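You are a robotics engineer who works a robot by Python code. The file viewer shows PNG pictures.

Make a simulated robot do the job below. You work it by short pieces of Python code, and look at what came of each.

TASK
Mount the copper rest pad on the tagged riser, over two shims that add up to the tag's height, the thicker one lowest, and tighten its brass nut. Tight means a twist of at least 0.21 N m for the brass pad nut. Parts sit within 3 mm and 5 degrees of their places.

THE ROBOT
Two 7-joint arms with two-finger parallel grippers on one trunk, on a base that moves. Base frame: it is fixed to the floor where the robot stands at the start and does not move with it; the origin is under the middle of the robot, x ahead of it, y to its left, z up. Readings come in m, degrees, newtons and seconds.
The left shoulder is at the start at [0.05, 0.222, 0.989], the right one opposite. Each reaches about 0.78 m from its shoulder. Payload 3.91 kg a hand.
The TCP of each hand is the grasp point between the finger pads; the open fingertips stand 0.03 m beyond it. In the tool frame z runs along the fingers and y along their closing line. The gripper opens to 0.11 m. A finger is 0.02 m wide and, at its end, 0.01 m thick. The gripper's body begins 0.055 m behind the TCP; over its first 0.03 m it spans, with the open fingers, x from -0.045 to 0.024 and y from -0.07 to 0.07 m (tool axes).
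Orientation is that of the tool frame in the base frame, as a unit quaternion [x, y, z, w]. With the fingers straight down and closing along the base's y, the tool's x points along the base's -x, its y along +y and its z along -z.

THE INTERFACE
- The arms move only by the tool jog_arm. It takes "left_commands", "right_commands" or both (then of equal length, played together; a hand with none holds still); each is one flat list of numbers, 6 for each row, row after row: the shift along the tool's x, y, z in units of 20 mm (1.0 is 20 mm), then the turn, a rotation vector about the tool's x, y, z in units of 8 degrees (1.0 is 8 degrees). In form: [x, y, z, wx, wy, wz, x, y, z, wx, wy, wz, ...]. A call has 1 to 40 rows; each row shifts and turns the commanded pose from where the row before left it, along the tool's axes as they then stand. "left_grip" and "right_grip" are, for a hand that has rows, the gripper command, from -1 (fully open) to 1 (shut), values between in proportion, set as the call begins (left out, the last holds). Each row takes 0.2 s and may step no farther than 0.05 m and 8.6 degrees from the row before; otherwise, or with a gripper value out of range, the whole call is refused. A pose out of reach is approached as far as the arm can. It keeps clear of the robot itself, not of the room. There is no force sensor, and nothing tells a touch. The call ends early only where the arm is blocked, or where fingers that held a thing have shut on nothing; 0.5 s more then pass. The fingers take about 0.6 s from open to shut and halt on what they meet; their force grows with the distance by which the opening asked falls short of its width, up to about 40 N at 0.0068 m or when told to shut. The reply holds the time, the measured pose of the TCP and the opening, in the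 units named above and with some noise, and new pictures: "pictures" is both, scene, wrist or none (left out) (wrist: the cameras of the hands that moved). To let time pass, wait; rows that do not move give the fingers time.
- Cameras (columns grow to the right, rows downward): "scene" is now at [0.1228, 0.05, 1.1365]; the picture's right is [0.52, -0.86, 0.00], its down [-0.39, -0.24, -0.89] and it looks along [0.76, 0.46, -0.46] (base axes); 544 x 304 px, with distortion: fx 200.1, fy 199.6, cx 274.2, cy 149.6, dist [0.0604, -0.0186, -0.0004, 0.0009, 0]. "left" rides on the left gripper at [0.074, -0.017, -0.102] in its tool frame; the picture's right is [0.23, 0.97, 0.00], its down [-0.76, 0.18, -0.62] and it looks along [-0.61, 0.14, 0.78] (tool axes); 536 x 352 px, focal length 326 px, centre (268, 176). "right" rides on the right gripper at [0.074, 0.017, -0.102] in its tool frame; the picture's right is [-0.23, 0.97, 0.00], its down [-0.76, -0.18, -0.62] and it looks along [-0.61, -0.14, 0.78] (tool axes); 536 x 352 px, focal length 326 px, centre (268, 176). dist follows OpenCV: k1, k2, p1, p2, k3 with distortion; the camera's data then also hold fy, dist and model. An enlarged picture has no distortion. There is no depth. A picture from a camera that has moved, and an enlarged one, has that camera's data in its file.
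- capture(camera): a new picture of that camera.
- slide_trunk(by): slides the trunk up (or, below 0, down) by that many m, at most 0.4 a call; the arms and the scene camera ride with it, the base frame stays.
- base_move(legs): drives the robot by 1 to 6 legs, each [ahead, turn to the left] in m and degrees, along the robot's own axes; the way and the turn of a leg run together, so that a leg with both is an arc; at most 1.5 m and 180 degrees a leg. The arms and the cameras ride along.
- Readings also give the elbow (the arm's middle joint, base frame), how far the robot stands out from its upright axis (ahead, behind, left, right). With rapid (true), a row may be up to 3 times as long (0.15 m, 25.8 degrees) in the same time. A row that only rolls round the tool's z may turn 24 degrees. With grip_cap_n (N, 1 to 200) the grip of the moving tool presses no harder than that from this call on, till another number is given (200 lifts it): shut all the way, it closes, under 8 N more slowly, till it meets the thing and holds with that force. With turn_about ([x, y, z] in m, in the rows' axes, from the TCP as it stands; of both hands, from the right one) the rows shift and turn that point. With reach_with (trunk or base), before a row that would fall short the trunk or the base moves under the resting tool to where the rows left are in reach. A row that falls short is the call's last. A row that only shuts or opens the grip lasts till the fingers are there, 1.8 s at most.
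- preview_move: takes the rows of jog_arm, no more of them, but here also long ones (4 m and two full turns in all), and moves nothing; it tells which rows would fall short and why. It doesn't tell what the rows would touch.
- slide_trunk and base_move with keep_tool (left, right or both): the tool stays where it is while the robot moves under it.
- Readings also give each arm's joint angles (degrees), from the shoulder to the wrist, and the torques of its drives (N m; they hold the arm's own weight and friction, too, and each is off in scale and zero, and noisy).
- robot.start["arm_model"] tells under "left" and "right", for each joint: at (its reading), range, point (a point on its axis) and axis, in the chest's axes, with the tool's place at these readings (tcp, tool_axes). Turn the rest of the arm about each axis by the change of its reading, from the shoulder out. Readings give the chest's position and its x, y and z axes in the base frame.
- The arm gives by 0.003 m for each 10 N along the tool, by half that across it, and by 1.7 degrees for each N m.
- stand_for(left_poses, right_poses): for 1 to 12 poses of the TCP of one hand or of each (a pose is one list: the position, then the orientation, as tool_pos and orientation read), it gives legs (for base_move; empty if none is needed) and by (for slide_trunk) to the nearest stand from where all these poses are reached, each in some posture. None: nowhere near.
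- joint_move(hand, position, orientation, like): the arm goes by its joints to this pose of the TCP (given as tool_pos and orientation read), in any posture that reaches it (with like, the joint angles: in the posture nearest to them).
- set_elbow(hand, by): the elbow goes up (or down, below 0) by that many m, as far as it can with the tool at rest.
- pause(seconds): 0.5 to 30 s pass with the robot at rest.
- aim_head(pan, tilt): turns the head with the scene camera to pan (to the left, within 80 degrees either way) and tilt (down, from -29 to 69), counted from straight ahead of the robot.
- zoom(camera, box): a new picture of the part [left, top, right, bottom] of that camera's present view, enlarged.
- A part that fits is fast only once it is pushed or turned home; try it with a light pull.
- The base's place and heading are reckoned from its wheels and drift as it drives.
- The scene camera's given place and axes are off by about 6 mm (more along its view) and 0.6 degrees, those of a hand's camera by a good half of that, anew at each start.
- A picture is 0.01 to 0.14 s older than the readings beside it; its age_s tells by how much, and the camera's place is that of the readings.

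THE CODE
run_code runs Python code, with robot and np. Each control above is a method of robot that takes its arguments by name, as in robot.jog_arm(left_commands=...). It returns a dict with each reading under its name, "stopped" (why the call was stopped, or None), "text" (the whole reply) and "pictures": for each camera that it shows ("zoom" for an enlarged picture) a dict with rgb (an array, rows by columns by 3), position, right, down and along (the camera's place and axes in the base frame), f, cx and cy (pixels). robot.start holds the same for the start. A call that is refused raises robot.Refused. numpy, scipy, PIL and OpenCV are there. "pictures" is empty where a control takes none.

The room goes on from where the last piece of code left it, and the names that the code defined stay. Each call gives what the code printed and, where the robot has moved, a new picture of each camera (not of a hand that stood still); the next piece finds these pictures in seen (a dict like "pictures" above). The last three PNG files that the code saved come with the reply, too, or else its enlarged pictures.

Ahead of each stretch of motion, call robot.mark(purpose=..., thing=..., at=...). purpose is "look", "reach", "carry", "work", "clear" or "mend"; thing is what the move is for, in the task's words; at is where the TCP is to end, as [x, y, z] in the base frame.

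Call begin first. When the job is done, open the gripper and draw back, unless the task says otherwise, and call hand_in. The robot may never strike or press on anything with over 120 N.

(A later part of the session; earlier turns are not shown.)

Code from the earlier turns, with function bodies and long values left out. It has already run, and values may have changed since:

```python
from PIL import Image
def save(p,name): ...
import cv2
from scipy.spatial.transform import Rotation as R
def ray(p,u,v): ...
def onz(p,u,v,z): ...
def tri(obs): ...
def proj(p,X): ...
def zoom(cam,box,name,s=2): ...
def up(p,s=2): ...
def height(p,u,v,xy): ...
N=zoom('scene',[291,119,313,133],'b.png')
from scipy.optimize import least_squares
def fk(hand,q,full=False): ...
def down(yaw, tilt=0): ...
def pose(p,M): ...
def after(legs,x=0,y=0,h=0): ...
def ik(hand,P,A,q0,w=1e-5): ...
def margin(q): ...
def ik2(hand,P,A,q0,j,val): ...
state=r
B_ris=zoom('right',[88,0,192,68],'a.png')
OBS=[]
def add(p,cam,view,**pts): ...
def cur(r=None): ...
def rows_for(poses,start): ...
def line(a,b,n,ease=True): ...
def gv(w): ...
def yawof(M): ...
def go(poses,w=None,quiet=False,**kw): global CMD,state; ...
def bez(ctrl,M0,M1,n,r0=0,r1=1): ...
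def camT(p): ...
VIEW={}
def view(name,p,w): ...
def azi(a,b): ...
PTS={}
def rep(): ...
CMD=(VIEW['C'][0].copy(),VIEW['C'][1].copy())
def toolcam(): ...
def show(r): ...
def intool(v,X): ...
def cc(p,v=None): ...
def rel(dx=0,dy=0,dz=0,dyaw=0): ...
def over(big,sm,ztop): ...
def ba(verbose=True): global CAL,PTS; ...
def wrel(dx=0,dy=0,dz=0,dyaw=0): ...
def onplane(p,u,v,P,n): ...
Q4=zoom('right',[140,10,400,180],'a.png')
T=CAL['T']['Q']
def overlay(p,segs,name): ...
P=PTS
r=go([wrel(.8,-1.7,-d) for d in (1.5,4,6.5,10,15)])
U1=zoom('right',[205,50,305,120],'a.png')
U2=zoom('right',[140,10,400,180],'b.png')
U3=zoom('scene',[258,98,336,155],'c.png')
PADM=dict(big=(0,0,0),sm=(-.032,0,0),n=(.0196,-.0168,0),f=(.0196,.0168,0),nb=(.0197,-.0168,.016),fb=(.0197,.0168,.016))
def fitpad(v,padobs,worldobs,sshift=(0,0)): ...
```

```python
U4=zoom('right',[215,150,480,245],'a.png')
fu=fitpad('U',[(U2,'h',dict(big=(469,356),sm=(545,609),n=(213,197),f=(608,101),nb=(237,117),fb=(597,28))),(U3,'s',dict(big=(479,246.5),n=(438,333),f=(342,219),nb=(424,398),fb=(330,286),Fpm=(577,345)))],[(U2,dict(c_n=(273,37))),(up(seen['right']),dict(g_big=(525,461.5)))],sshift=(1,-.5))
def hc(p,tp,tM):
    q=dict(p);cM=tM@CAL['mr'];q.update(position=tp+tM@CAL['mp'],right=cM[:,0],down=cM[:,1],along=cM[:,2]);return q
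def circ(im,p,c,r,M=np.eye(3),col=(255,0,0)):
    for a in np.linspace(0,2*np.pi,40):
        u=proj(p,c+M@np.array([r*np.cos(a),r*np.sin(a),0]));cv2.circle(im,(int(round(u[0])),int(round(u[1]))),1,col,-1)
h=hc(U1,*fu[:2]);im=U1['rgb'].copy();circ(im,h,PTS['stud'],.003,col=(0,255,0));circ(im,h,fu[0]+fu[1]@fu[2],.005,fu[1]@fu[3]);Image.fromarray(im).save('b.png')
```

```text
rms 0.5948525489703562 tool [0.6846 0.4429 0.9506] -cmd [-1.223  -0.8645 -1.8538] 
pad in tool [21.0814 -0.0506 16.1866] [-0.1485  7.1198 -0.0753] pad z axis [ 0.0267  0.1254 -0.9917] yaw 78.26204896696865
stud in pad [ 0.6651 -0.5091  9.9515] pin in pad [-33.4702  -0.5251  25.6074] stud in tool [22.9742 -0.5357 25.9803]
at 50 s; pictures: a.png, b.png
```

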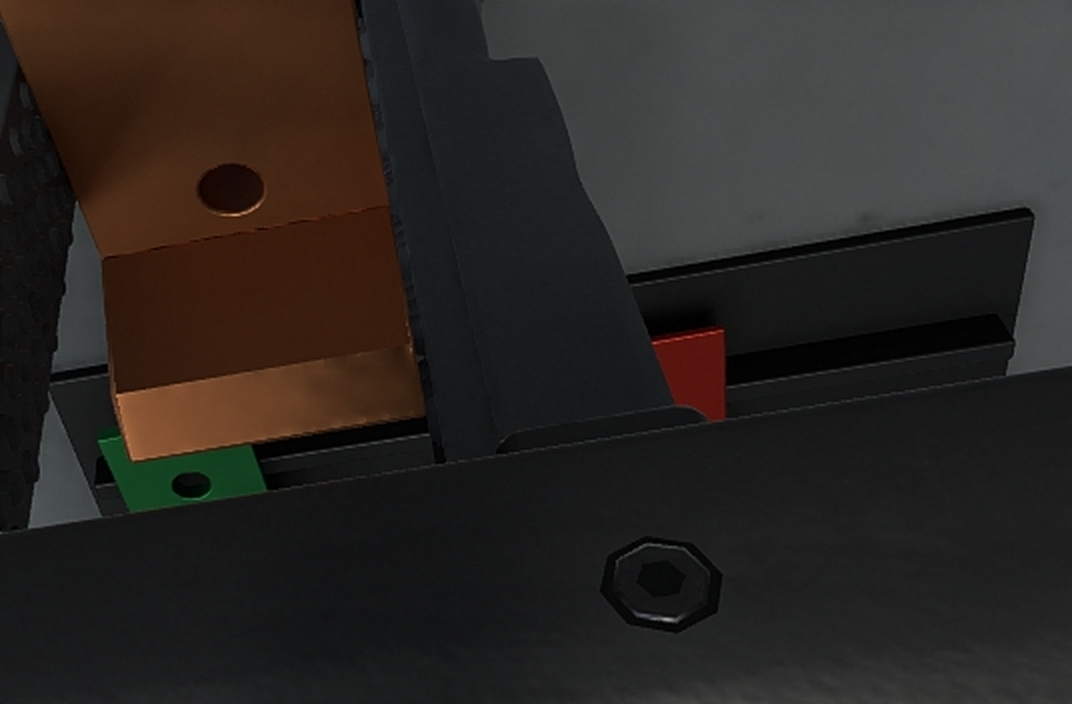

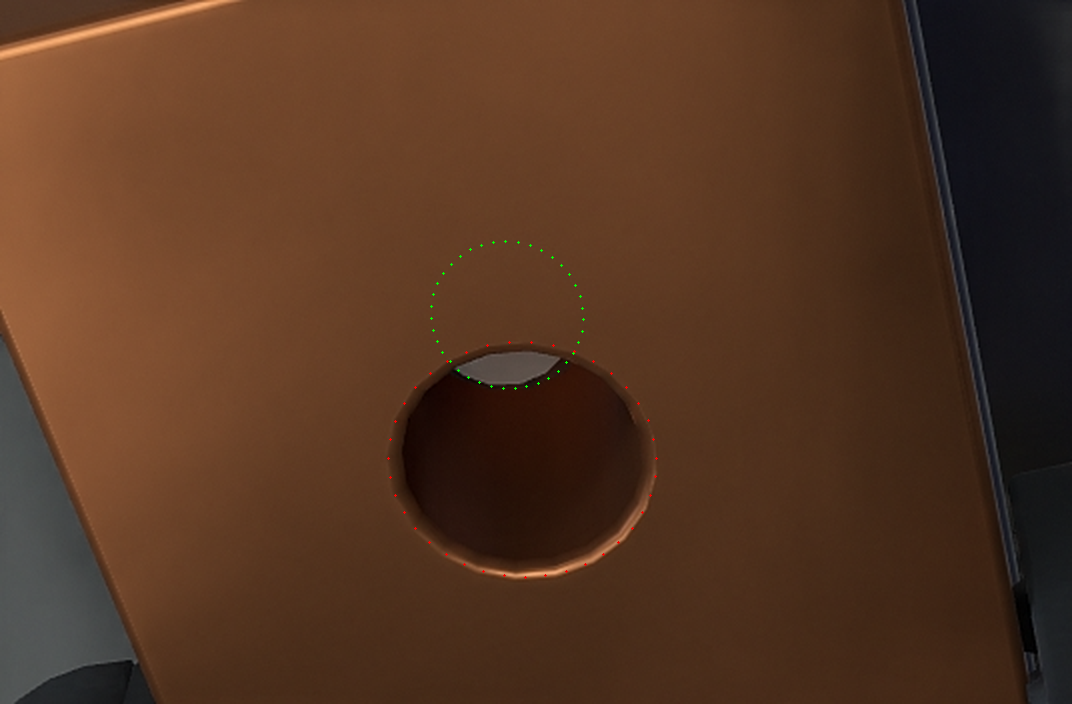

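```python
tp,tM,pp,pM=fu
piv=np.array([.0004,-.0002,.013])
piv_t=pp+pM@piv
tMd=down(78.2)@pM.T
ztop=(tp+tM@pp)[2]-.001
tpd=np.r_[PTS['stud'][:2],ztop]-tMd@pp
cmdM=tMd@(tM.T@CMD[1]);cmdp=tpd+(CMD[0]-tp)+[0,-.0004,0]
print(cmdp-CMD[0],cmdM[:,2])
robot.mark(purpose='mend',thing='copper rest pad',at=[float(x) for x in cmdp])
r=go(line(CMD,(cmdp,cmdM),5))
V1=zoom('right',[205,50,305,120],'a.png')
V2=zoom('right',[140,10,400,180],'b.png')
V3=zoom('scene',[258,98,336,155],'c.png')
view('V',V1,r['right_width'])
```

```text
[0.0003 0.0038 0.0016] [-0.0268 -0.1254 -0.9917]
t 51.5 stop None pc [0.6858 0.4466 0.9515] yaw 78.17 z [-0.0283 -0.1212 -0.9922] w 0.0341 
  err cam [-0.4 -1.  -2.5] read [-0.4  0.6 -2. ] fk [-1.   0.3 -1.4] q [120.5, 56.6, -113.9, 124.1, -78.4, 89.3, -26.5] tau [7.24, -1.81, 6.15, -2.31, -0.07, 0.18, -0.02] chest [0.3855, 0.7524, 1.0884]
at 52 s; pictures: scene, right, a.png, b.png, c.png
```

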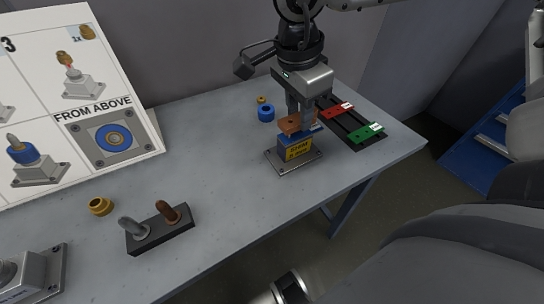

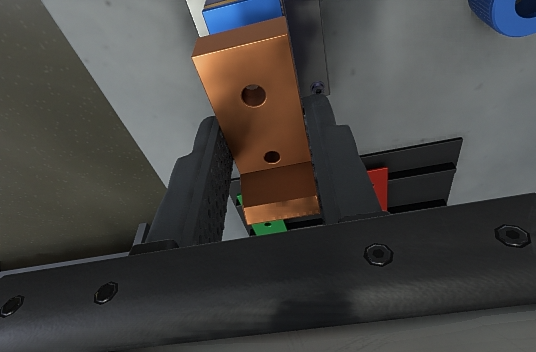

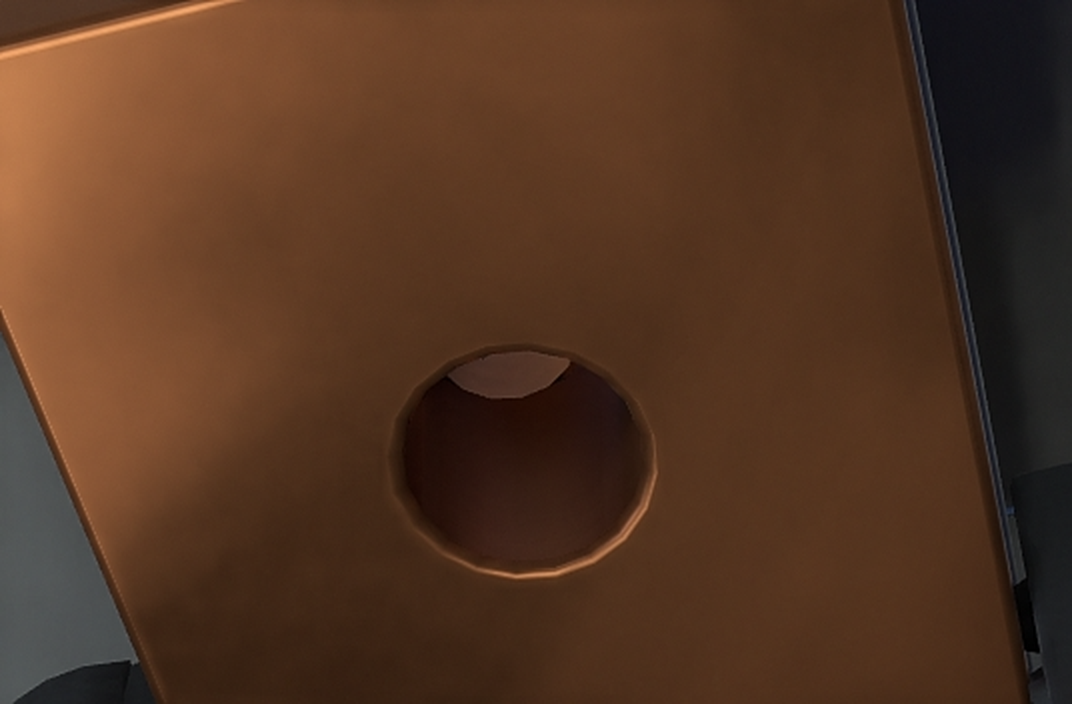

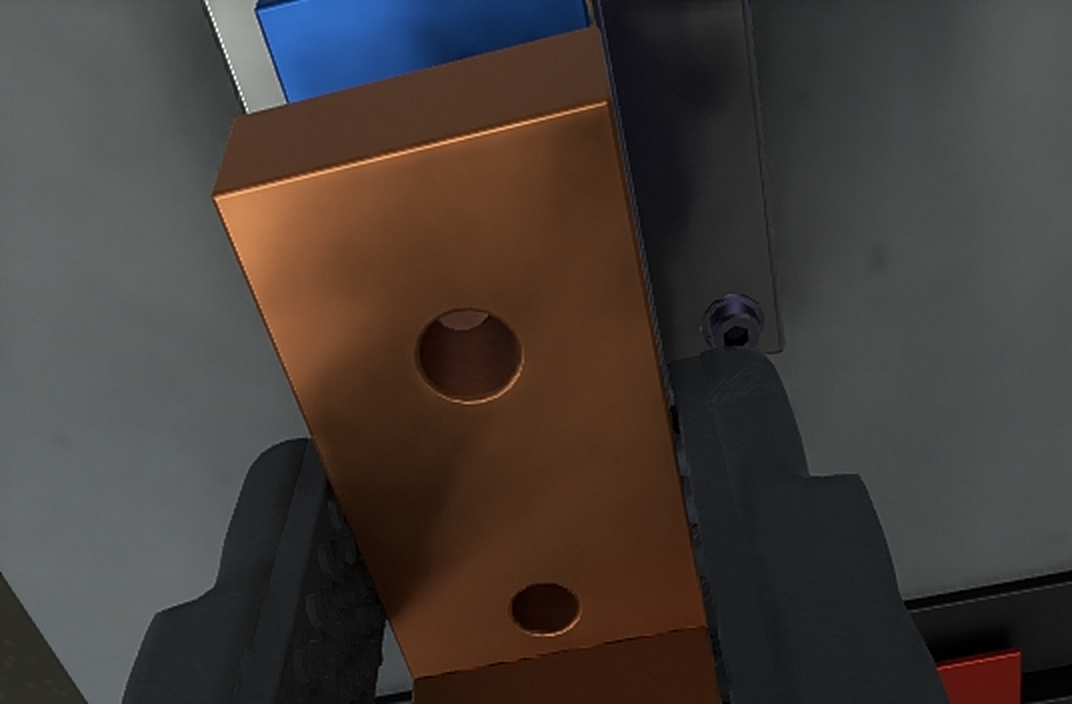

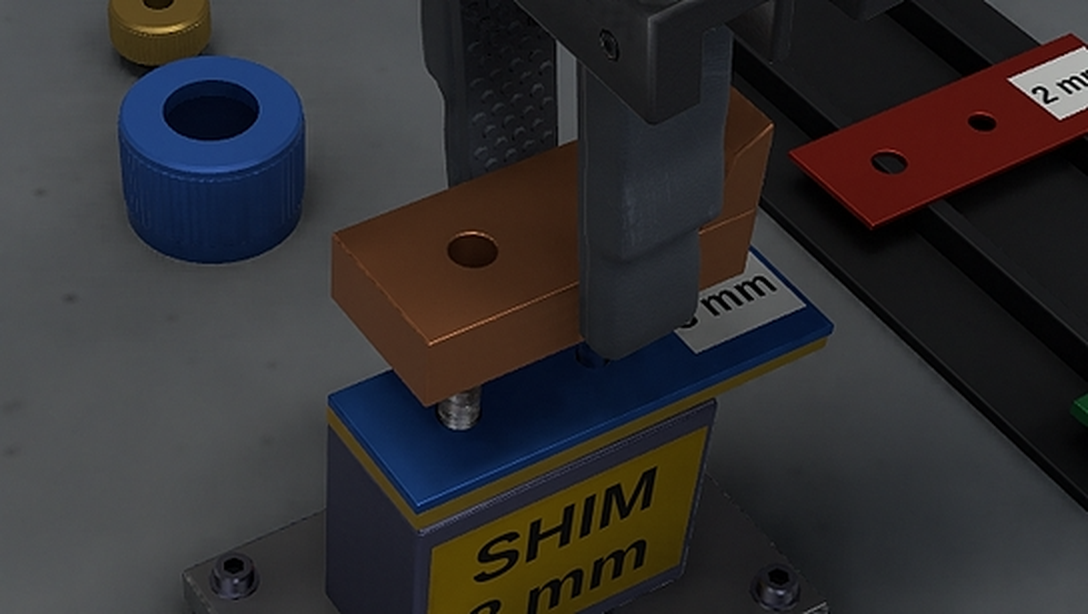

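```python
fv=fitpad('V',[(V2,'h',dict(big=(469,356),sm=(545,609),n=(213,197),f=(608,101),nb=(237,117),fb=(597,28))),(V3,'s',dict(big=(472.5,249),n=(430,345),f=(332,234),nb=(426,408),fb=(332,297),Fpm=(580,340)))],[(V2,dict(c_n=(255,11),s_br=(736,335),p_br=(784,351),rd_bl=(1020,652))),(up(seen['right']),dict(g_big=(536.5,449.5)))],sshift=(-.5,4))
h=hc(V1,*fv[:2]);im=V1['rgb'].copy();circ(im,h,PTS['stud'],.003,col=(0,255,0));circ(im,h,fv[0]+fv[1]@fv[2],.005,fv[1]@fv[3]);Image.fromarray(im).save('b.png')
```

```text
rms 4.019208953349325 tool [0.685  0.4465 0.9518] -cmd [-1.2214 -1.147  -2.2396] 
pad in tool [21.1797 -0.0066 16.0195] [-0.0056  7.0454 -0.1038] pad z axis [ 0.0062  0.0034 -1.    ] yaw 77.93202378854556
stud in pad [ 0.3983 -0.4766  8.6656] pin in pad [-31.5395  -0.4064  28.4216] stud in tool [22.637  -0.4841 24.5709]
at 52 s; pictures: b.png
```

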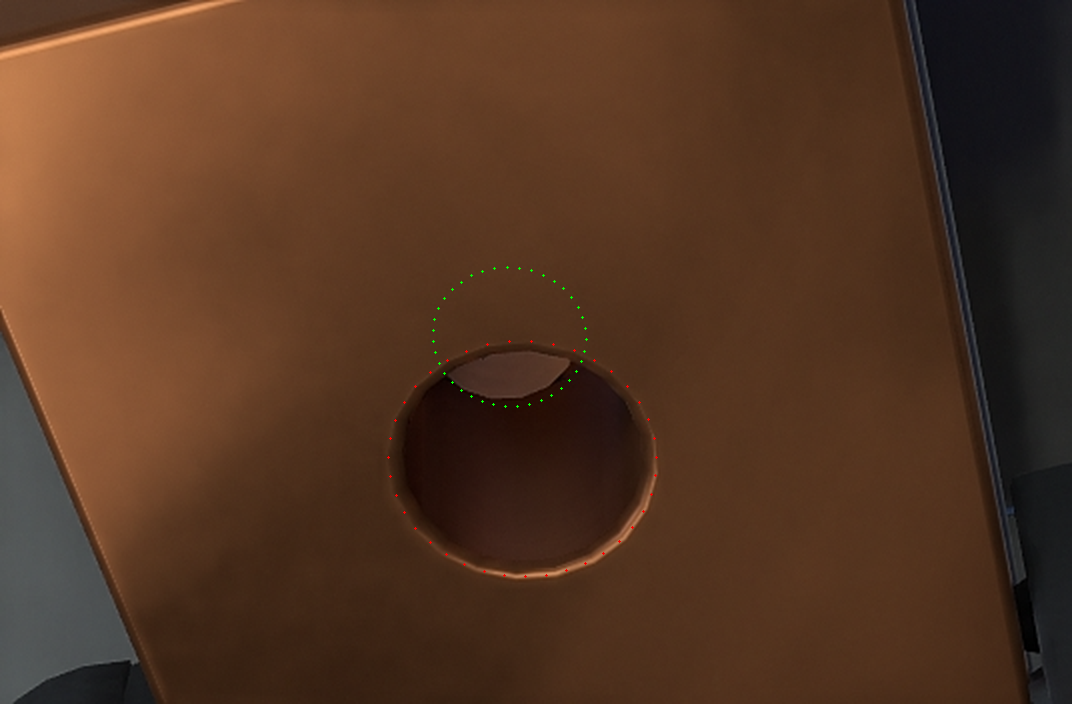

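```python
robot.mark(purpose='carry',thing='copper rest pad',at=[float(CMD[0][0]),float(CMD[0][1]),0.927])
r=go([wrel(-.45,.8,-d) for d in (1,3.5,7,10,12)])
W1=zoom('right',[205,50,305,120],'a.png')
W2=zoom('right',[140,10,400,180],'b.png')
W3=zoom('scene',[258,98,336,155],'c.png')
view('W',W1,r['right_width'])
```

```text
t 52.9 stop None pc [0.6864 0.4475 0.9405] yaw 78.32 z [-0.0276 -0.1209 -0.9923] w 0.0341 
  err cam [ 0.6 -0.9 -1.6] read [-1.7  0.6 -1. ] fk [-0.8  0.6 -1.1] q [119.0, 56.5, -114.6, 124.6, -80.1, 87.9, -25.8] tau [6.88, -1.99, 5.62, -1.94, -0.08, 0.12, 0.04] chest [0.3854, 0.7523, 1.0884]
at 53 s; pictures: scene, right, a.png, b.png, c.png
```

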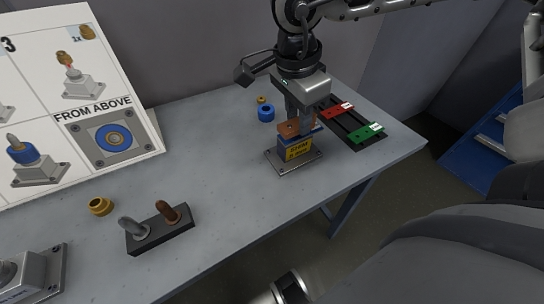

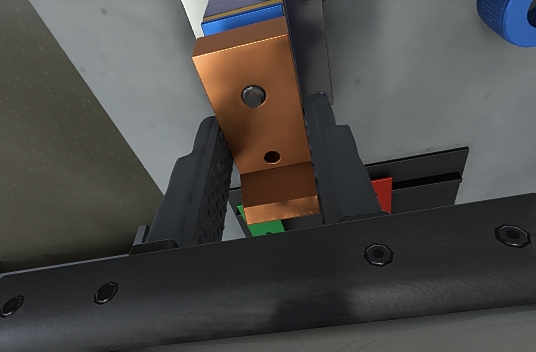

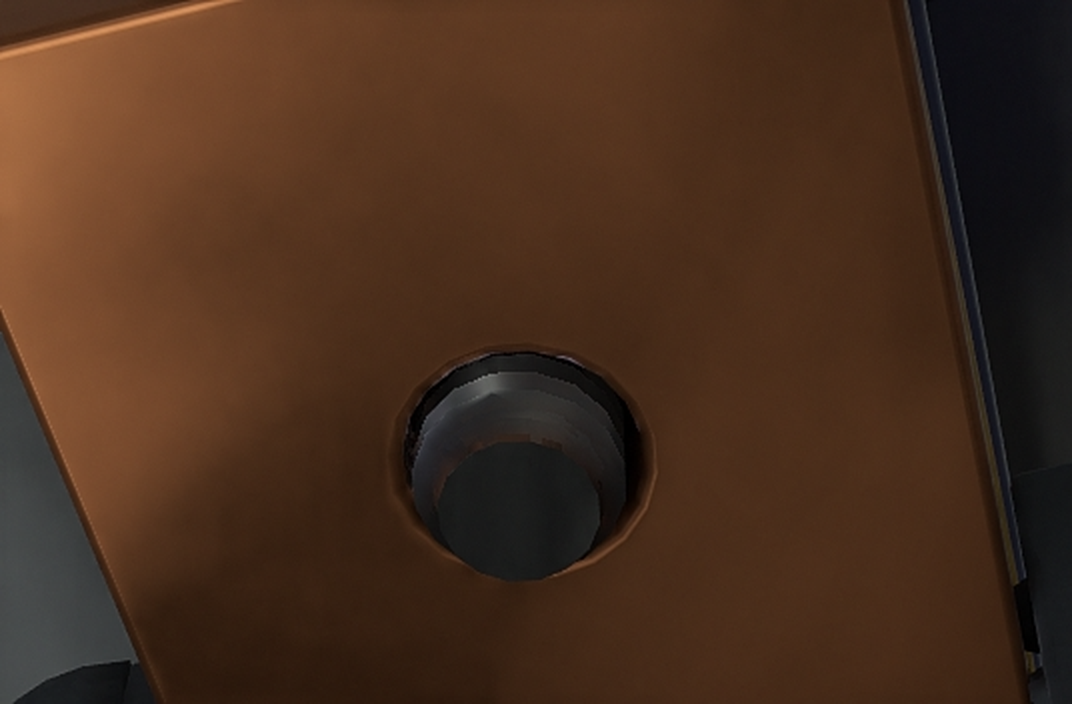

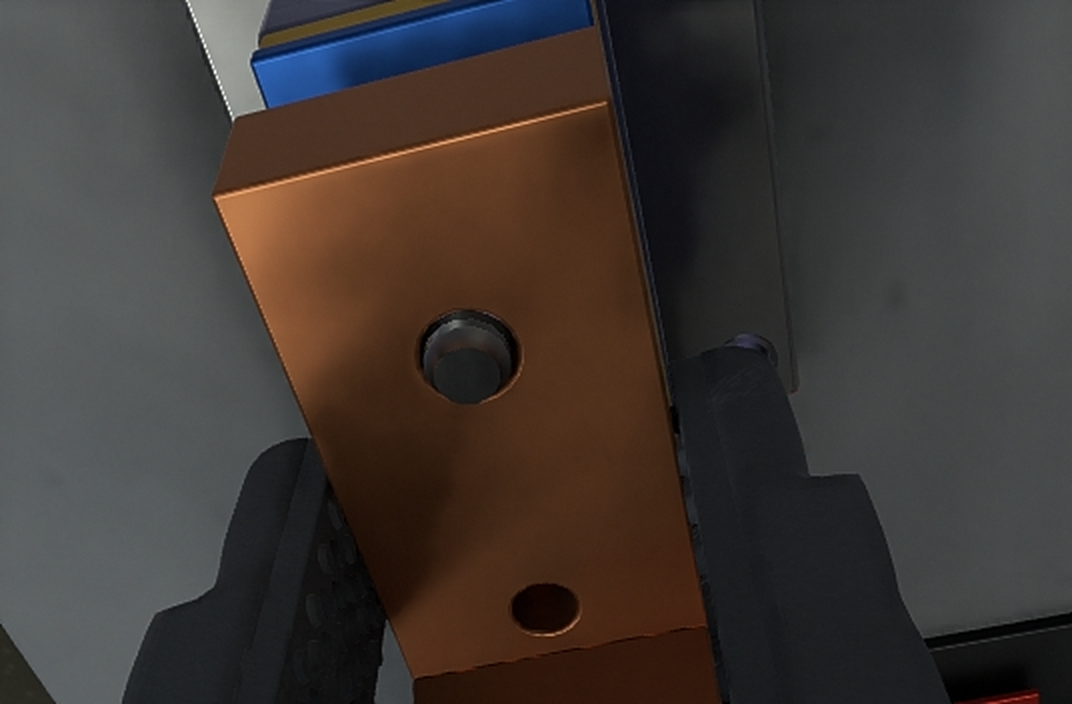

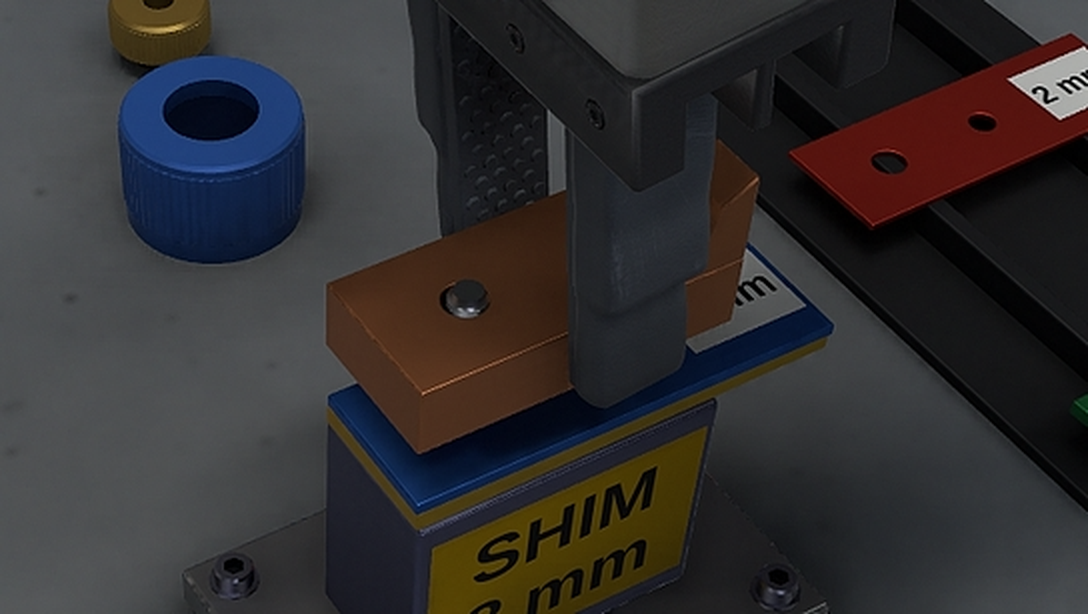

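```python
r=go([wrel(-.1,-.1,-d) for d in (2,5,8.5,12,14.3,15.5)])
X1=zoom('scene',[243,88,283,126],'a.png')
X2=zoom('right',[140,10,400,180],'b.png')
X3=zoom('scene',[262,108,332,158],'c.png')
view('X',X2,r['right_width'])
```

```text
t 54.2 stop None pc [0.6861 0.4479 0.9266] yaw 78.29 z [-0.0245 -0.1241 -0.992 ] w 0.0341 
  err cam [ 0.4 -0.4 -0. ] read [-0.2 -0.4  0.2] fk [-1.5  0.4  0.5] q [117.1, 56.6, -115.4, 125.1, -82.4, 86.5, -25.3] tau [5.55, -2.05, 4.42, -1.07, -0.14, 0.03, 0.12] chest [0.3851, 0.7526, 1.0885]
at 54 s; pictures: scene, right, a.png, b.png, c.png
```

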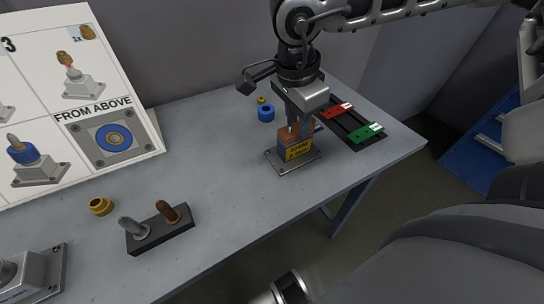

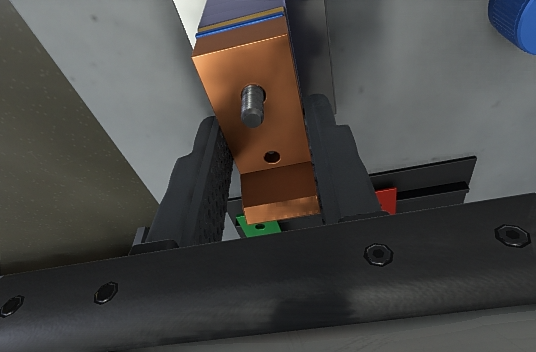

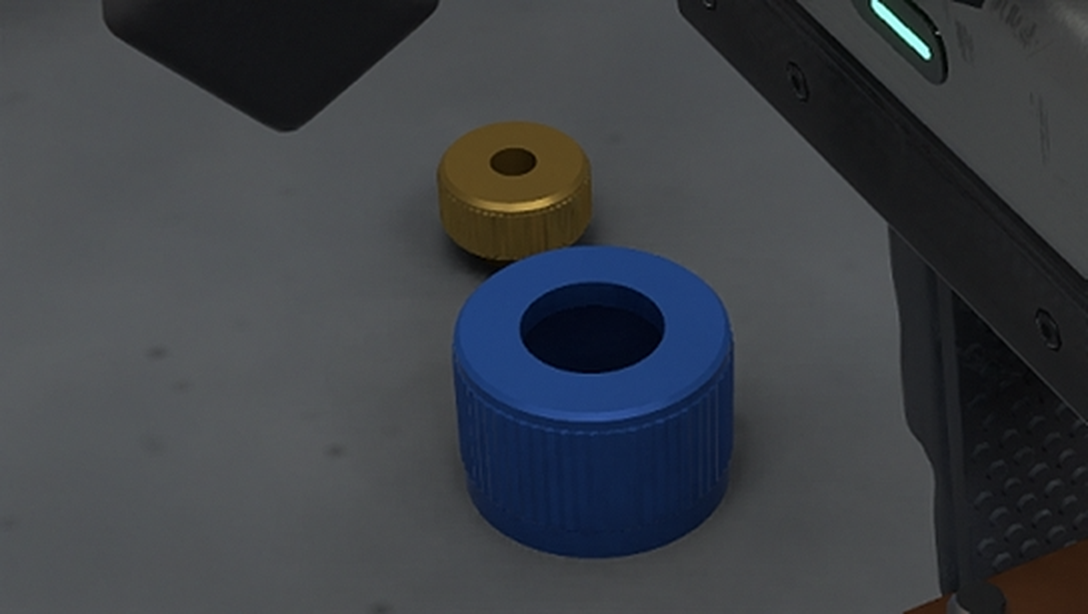

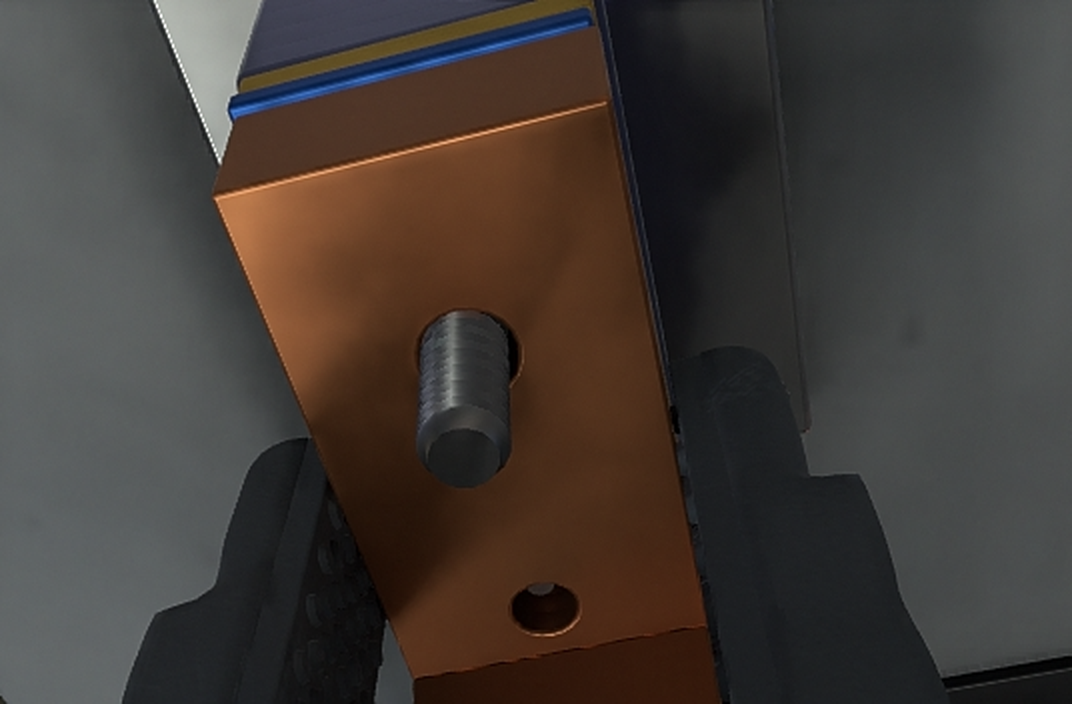

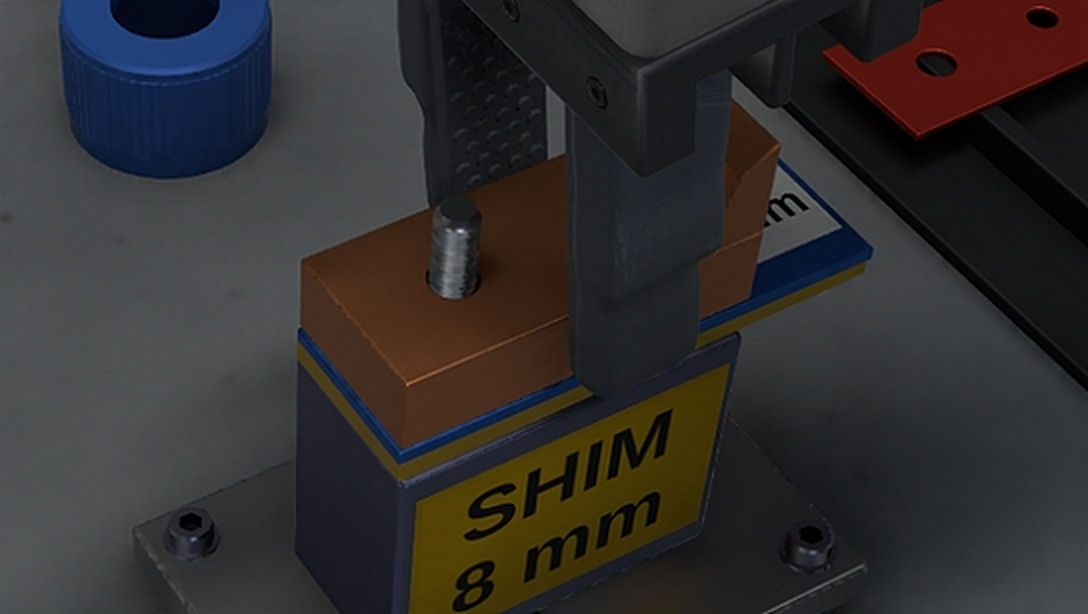

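```python
def ccs(p):
    q=cc(p);q['position']=q['position']+[0,0,state['chest position'][2]-1.0897];return q
x1=ccs(X1);zn=.8355
nut0=onz(x1,513.5,161.5,zn);cap0=onz(x1,592,327,.85);print(nut0,cap0,np.linalg.norm(onz(x1,436,176,zn-.002)-onz(x1,592,174,zn-.002)),np.linalg.norm(onz(x1,490,162,zn)-onz(x1,537,161,zn)))
print('cap az',np.degrees(np.arctan2(*(cap0-nut0)[1::-1])))
xx=cc(X2,'X');zt=(VIEW['X'][0]+VIEW['X'][1]@fu[2])[2];print('fin foot',down(78.2).T@(onz(xx,560,652,zt)-onz(xx,469,356,zt))*1e3)
tb=np.r_[nut0[:2]+[.001,.0008],.878]
p0=CMD[0]
path=bez([p0,p0+[0,0,.09],p0+[0.01,0,.09],tb+[0,0,.13],tb],CMD[1],down(160),16,r0=.14,r1=.97)
print(np.array([np.r_[p,yawof(M)] for p,M in path]))
print(np.abs(np.array(rows_for(path,CMD)).reshape(-1,6)[:,5]).max()*8)
path=bez([p0,p0+[0,0,.09],p0+[0.01,0,.09],tb+[0,0,.13],tb],CMD[1],down(160),17,r0=.14,r1=.97)
pv=robot.preview_move(right_commands=rows_for(path,CMD))['text'];print(pv)
if 'every row' in pv:
    robot.mark(purpose='clear',thing='copper rest pad',at=[float(CMD[0][0]),float(CMD[0][1]),0.97])
    r=go([CMD,CMD],w=0.046,quiet=True)
    robot.mark(purpose='reach',thing='brass pad nut',at=[float(tb[0]),float(tb[1]),.853])
    r=go(path)
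    Y1=zoom('right',[170,45,370,180],'a.png')
    Y2=zoom('scene',[262,108,332,158],'b.png')
    Y3=zoom('scene',[235,78,290,126],'c.png')
    view('Y',Y1,r['right_width'])
```

```text
[0.8955 0.3772 0.8355] [0.8342 0.409  0.85  ] 0.028990427219631146 0.008723277890820825
cap az 152.56613017807285
fin foot [-38.7525   0.3303   0.    ]
[[  0.6857   0.4483   0.937   77.9905]
 [  0.6863   0.4482   0.9511  77.9905]
 [  0.689    0.4475   0.9687  77.9905]
 [  0.6984   0.4448   0.987   82.7496]
 [  0.7181   0.4386   0.9983  89.7448]
 [  0.7425   0.4306   1.0009  97.3627]
 [  0.7684   0.422    0.9983 105.4041]
 [  0.7944   0.4132   0.9918 113.6558]
 [  0.8194   0.4046   0.9821 121.8979]
 [  0.8424   0.3967   0.9695 129.9119]
 [  0.8622   0.3899   0.9542 137.4882]
 [  0.8776   0.3846   0.9369 144.433 ]
 [  0.888    0.381    0.919  150.5754]
 [  0.8937   0.379    0.9023 155.7745]
 [  0.896    0.3782   0.8884 159.9246]
 [  0.8965   0.378    0.878  160.    ]]
8.240860342701238
every row is in reach
t 59.4 stop None pc [0.8968 0.3764 0.8734] yaw 159.88 z [-0.0029 -0.0022 -1.    ] w 0.0456 
  err cam [ 0.3 -1.6 -4.6] read [ 0.4 -0.6 -3. ] fk [-0.8  0.3 -2.9] q [95.4, 32.9, -106.2, 59.8, -79.4, 81.0, -146.1] tau [10.81, -0.39, 4.86, -1.18, 0.06, 0.14, 0.07] chest [0.3853, 0.7525, 1.088]
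at 59 s; pictures: scene, right, a.png, b.png, c.png
```

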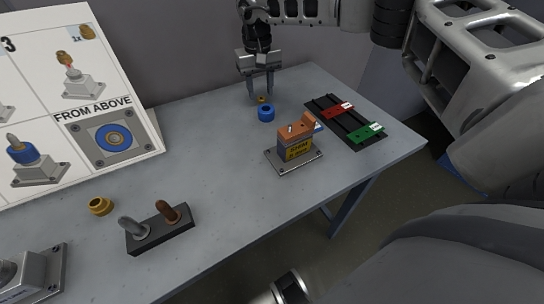

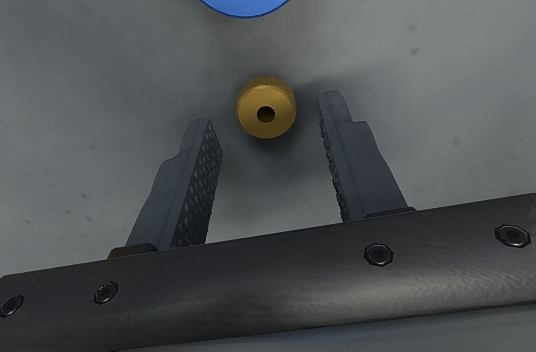

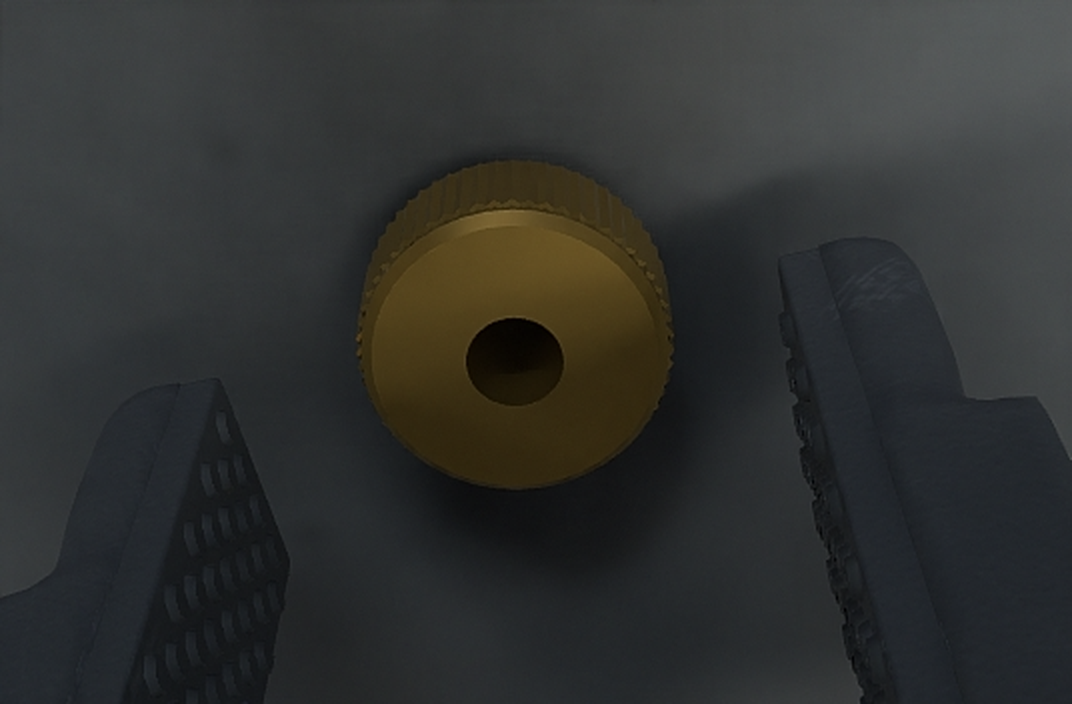

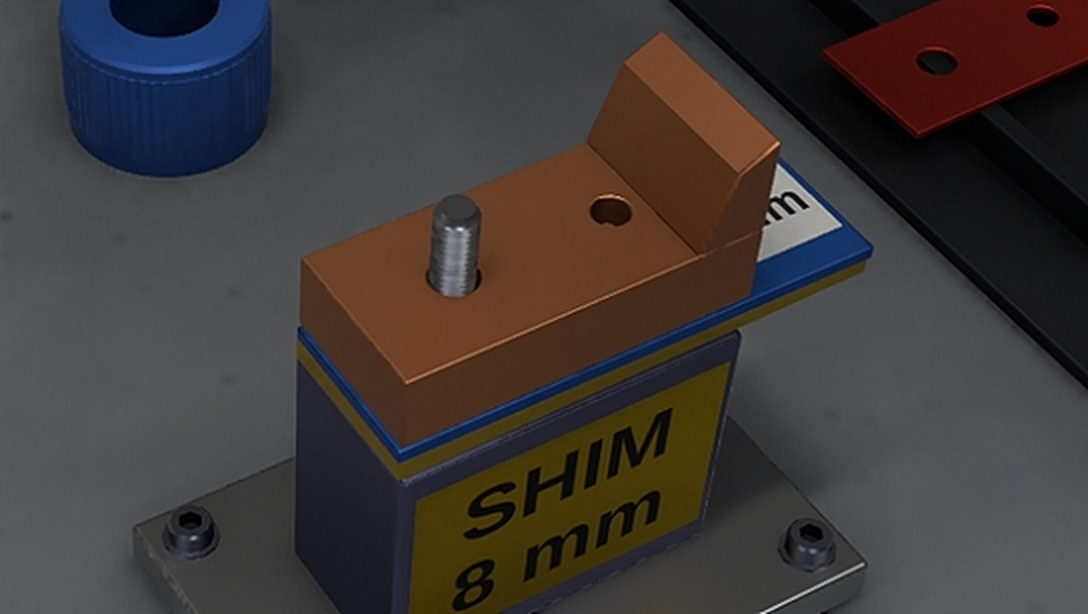

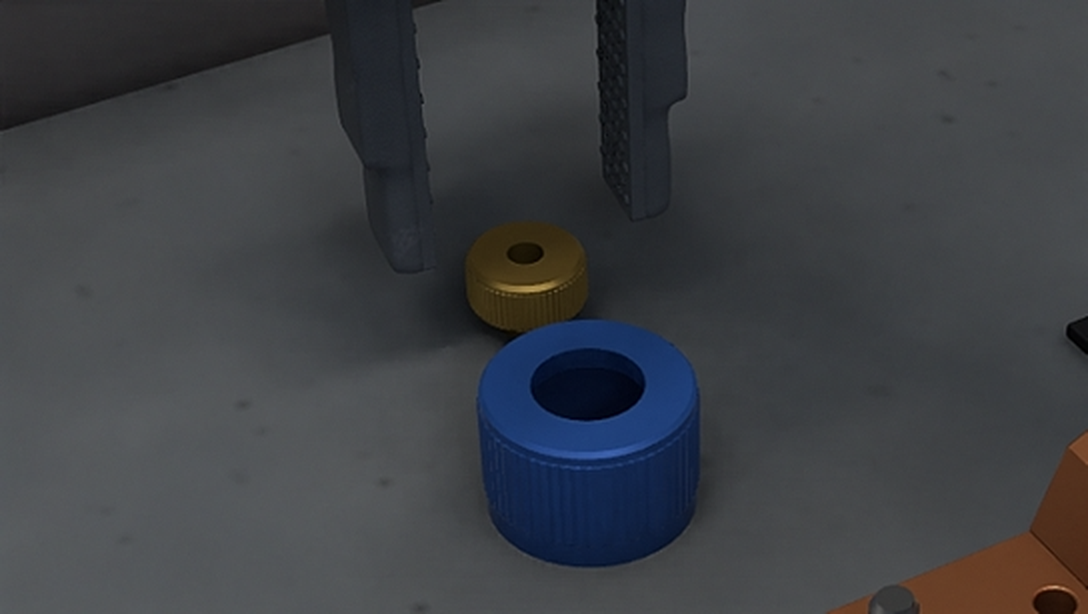

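```python
def fingerpt(n,w):
    fx=CAL['fin'];return np.array([(1 if n[1]=='p' else -1)*(.01+fx[0]),(1 if n[2]=='p' else -1)*(w/2+fx[1]),.03+fx[2]])
def local(v,obs,free,quiet=False):
    # obs: (pic,cam,{name:uv}); free: {name:(prior,sigma)}; T* in tool frame
    tp0,tM0,w=VIEW[v];ns=list(free);s0=np.array([0,0,state['chest position'][2]-1.0897])
    def un(x): return tp0+x[:3],tM0@R.from_rotvec(x[3:6]).as_matrix(),{n:x[9+3*i:12+3*i] for i,n in enumerate(ns)}
    lab=[(n,cam) for p,cam,d in obs for n in d]
    def f(x):
        tp,tM,X=un(x);res=[]
        for p,cam,d in obs:
            if cam=='s': cp,cM=CAL['sp']+x[6:9],CAL['sr']
            elif cam=='h': cp,cM=tp+tM@CAL['mp'],tM@CAL['mr']
            else: cp,cM=camT(cc(p,cam))
            for n,uv in d.items():
                P=tp+tM@fingerpt(n,w) if n[0]=='F' else tp+tM@X[n] if n[0]=='T' else X[n] if n in X else PTS[n]
                e=(P-cp)@cM;res+=list((np.array([p['cx']+p['f']*e[0]/e[2],p['cy']+p['f']*e[1]/e[2]])-uv)/(2 if n[0]=='F' else 1))
        for n in ns: res+=list((X[n]-free[n][0])/free[n][1])
        return np.r_[res,x[:3]/.001,x[3:6]/.0015,(x[6:9]-s0)/.0007]
    s=least_squares(f,np.r_[np.zeros(6),s0,np.concatenate([free[n][0] for n in ns]) if ns else []],x_scale=1e-3);tp,tM,X=un(s.x)
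    rr=s.fun[:2*len(lab)].reshape(-1,2)
    print('rms %.2f'%np.sqrt((rr**2).mean()),[(l,e.round(1).tolist()) for l,e in zip(lab,rr) if abs(e).max()>2.5],'tool',tp,'-cmd',((tp-CMD[0])*1e3).round(2),'scene shift',(s.x[6:9]*1e3).round(2))
    for n in ns: print(' ',n,X[n]*1e3 if n[0]=='T' else (X[n],tM.T@(X[n]-tp)*1e3))
    return tp,tM,X
Bfull=dict(B_ris);Bfull.update(f=326,cx=268,cy=176)
print({k:v for k,v in seen['right'].items() if k in('f','cx','cy')})
zp=CAL['lv']['ris']+.024
fy=local('Y',[(Y1,'h',dict(nut=(515,361.5))),(Y3,'s',dict(nut=(525,253),Fpp=(435,267),Fpm=(632,221))),(Y2,'s',dict(stud=(456.5,206),s_bl=(189.5,520),s_fr=(811.5,533),rd_big=(937.5,61),m_sm=(610.5,209),m_n=(406,383),m_f=(301,258),m_fn=(700,254),m_ff=(586,142))),(Bfull,'B',dict(nut=(178.5,151)))],
 dict(nut=(nut0,.01),**{n:(np.array([.68,.45,zp]),np.array([1,1,.0002])) for n in ('m_sm','m_n','m_f','m_fn','m_ff')}))
for n in ('m_sm','m_n','m_f','m_fn','m_ff'): PTS[n]=fy[2][n];print(n,down(78.2).T@(PTS[n]-PTS['stud'])*1e3)
h=hc(Y1,*fy[:2]);nz=fy[2]['nut'][2]
print('dia',np.linalg.norm(onz(h,356,345,nz-.002)-onz(h,675,345,nz-.002)),'bore',np.linalg.norm(onz(h,466,362,nz)-onz(h,564,361,nz)))
# nut proportions from the first side view
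c=onz(N,561,257,.8315);dv=(c-N['position']);dv[2]=0;dv/=np.linalg.norm(dv)
Dn=np.linalg.norm(height(N,453,285,c)-height(N,666,290,c));Db=np.linalg.norm(height(N,491,378,c)-height(N,617,380,c))
print(Dn,Db,c[2]-height(N,552,406,c-dv*Db/2)[2],c[2]-height(N,553,376,c-dv*Dn/2)[2])
```

```text
{'f': 325.5, 'cx': 268.0, 'cy': 176.0}
rms 0.50 [] tool [0.8972 0.3767 0.8738] -cmd [ 0.71 -1.31 -4.19] scene shift [ 0.06 -0.29 -1.44]
  nut (array([0.8956, 0.3771, 0.8359]), array([ 1.6335, -0.0122, 37.953 ]))
  m_sm (array([0.6829, 0.4334, 0.908 ]), array([220.859 , -20.5753, -33.7381]))
  m_n (array([0.6766, 0.4879, 0.908 ]), array([245.4898,  28.4152, -33.8379]))
  m_f (array([0.7092, 0.4812, 0.908 ]), array([212.5991,  33.3993, -33.9184]))
  m_fn (array([0.6652, 0.4302, 0.908 ]), array([236.3215, -29.671 , -33.6798]))
  m_ff (array([0.6976, 0.4241, 0.908 ]), array([203.8323, -24.2799, -33.7608]))
m_sm [-32.7913   0.822   16.7198]
m_n [ 19.2481 -16.4599  16.7198]
m_f [19.4202 16.8059 16.7198]
m_fn [-39.5537 -15.7941  16.7198]
m_ff [-38.9208  17.1334  16.7198]
dia 0.028686410779572274 bore 0.008744684421318906
0.02910315481695441 0.01733411076607647 0.01854094610560708 0.01192134544623602
at 59 s; pictures: none, as the robot has not moved
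```

```python
r=go(line(CMD,rel(1.6,0,21.8),4))
Z0=zoom('right',[170,65,370,200],'b.png')
def hole_in(p,guess,rad):
    # centre of the dark bore near guess
    g=cv2.GaussianBlur(p['rgb'][:,:,0].astype(np.float32),(0,0),1.5);c=np.array(guess,float)
    from scipy.ndimage import map_coordinates as mc
    for it in range(4):
        pts=[]
        for a in np.linspace(0,2*np.pi,60,endpoint=False):
            rs=np.arange(rad*.3,rad*1.8,.5);d=np.array([np.cos(a),np.sin(a)])
            val=mc(g,[c[1]+rs*d[1],c[0]+rs*d[0]],order=1);k=np.argmax(np.gradient(val));pts.append(c+rs[k]*d)
        e=cv2.fitEllipse(np.array(pts,np.float32));c=np.array(e[0])
    return c,e[1]
def intool_z(p,uv,z): return onz(hc(p,np.zeros(3),np.eye(3)),uv[0],uv[1],z)
g=proj(hc(Z0,np.zeros(3),np.eye(3)),[0,0,.0165]);c,ax=hole_in(Z0,g,52);off=intool_z(Z0,c,.0165);print(g,c,ax,off*1e3)
if abs(off[0])<.0012:
    r=go([CMD],w=0,grip_cap_n=30)
    Z1=zoom('right',[170,65,370,200],'a.png')
    Z3=zoom('scene',[235,78,290,126],'c.png')
    view('Z',Z1,r['right_width']);print(hole_in(Z1,g,52))
```

```text
t 60.6 stop None pc [0.8945 0.3794 0.8525] yaw 159.97 z [-0.0018 -0.0022 -1.    ] w 0.0456 
  err cam [-0.5  0.8 -3.7] read [-0.6  0.8 -2.1] fk [-1.5  1.3 -2.5] q [93.3, 32.9, -106.6, 60.2, -80.2, 78.8, -145.7] tau [10.15, -0.56, 5.02, -1.31, 0.1, 0.04, -0.02] chest [0.3853, 0.7524, 1.088]
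[518.3731 401.1449] [513.7094 405.2929] (91.89116668701172, 108.03233337402344) [-0.2955 -0.4527 16.5   ]
t 61.7 stop None pc [0.8946 0.3785 0.8533] yaw 160.35 z [-0.001  -0.0028 -1.    ] w 0.0272 
  err cam [-0.5 -0.  -2.9] read [-0.6  1.  -2.3] fk [-1.1  1.5 -2. ] q [93.3, 32.9, -106.5, 60.2, -80.3, 78.8, -146.1] tau [10.68, -0.48, 4.9, -0.67, 0.06, 0.03, 0.04] chest [0.3853, 0.7525, 1.088]
(array([519.3104, 403.8307]), (91.98291778564453, 108.21636199951172))
at 62 s; pictures: scene, right, b.png, a.png, c.png
```

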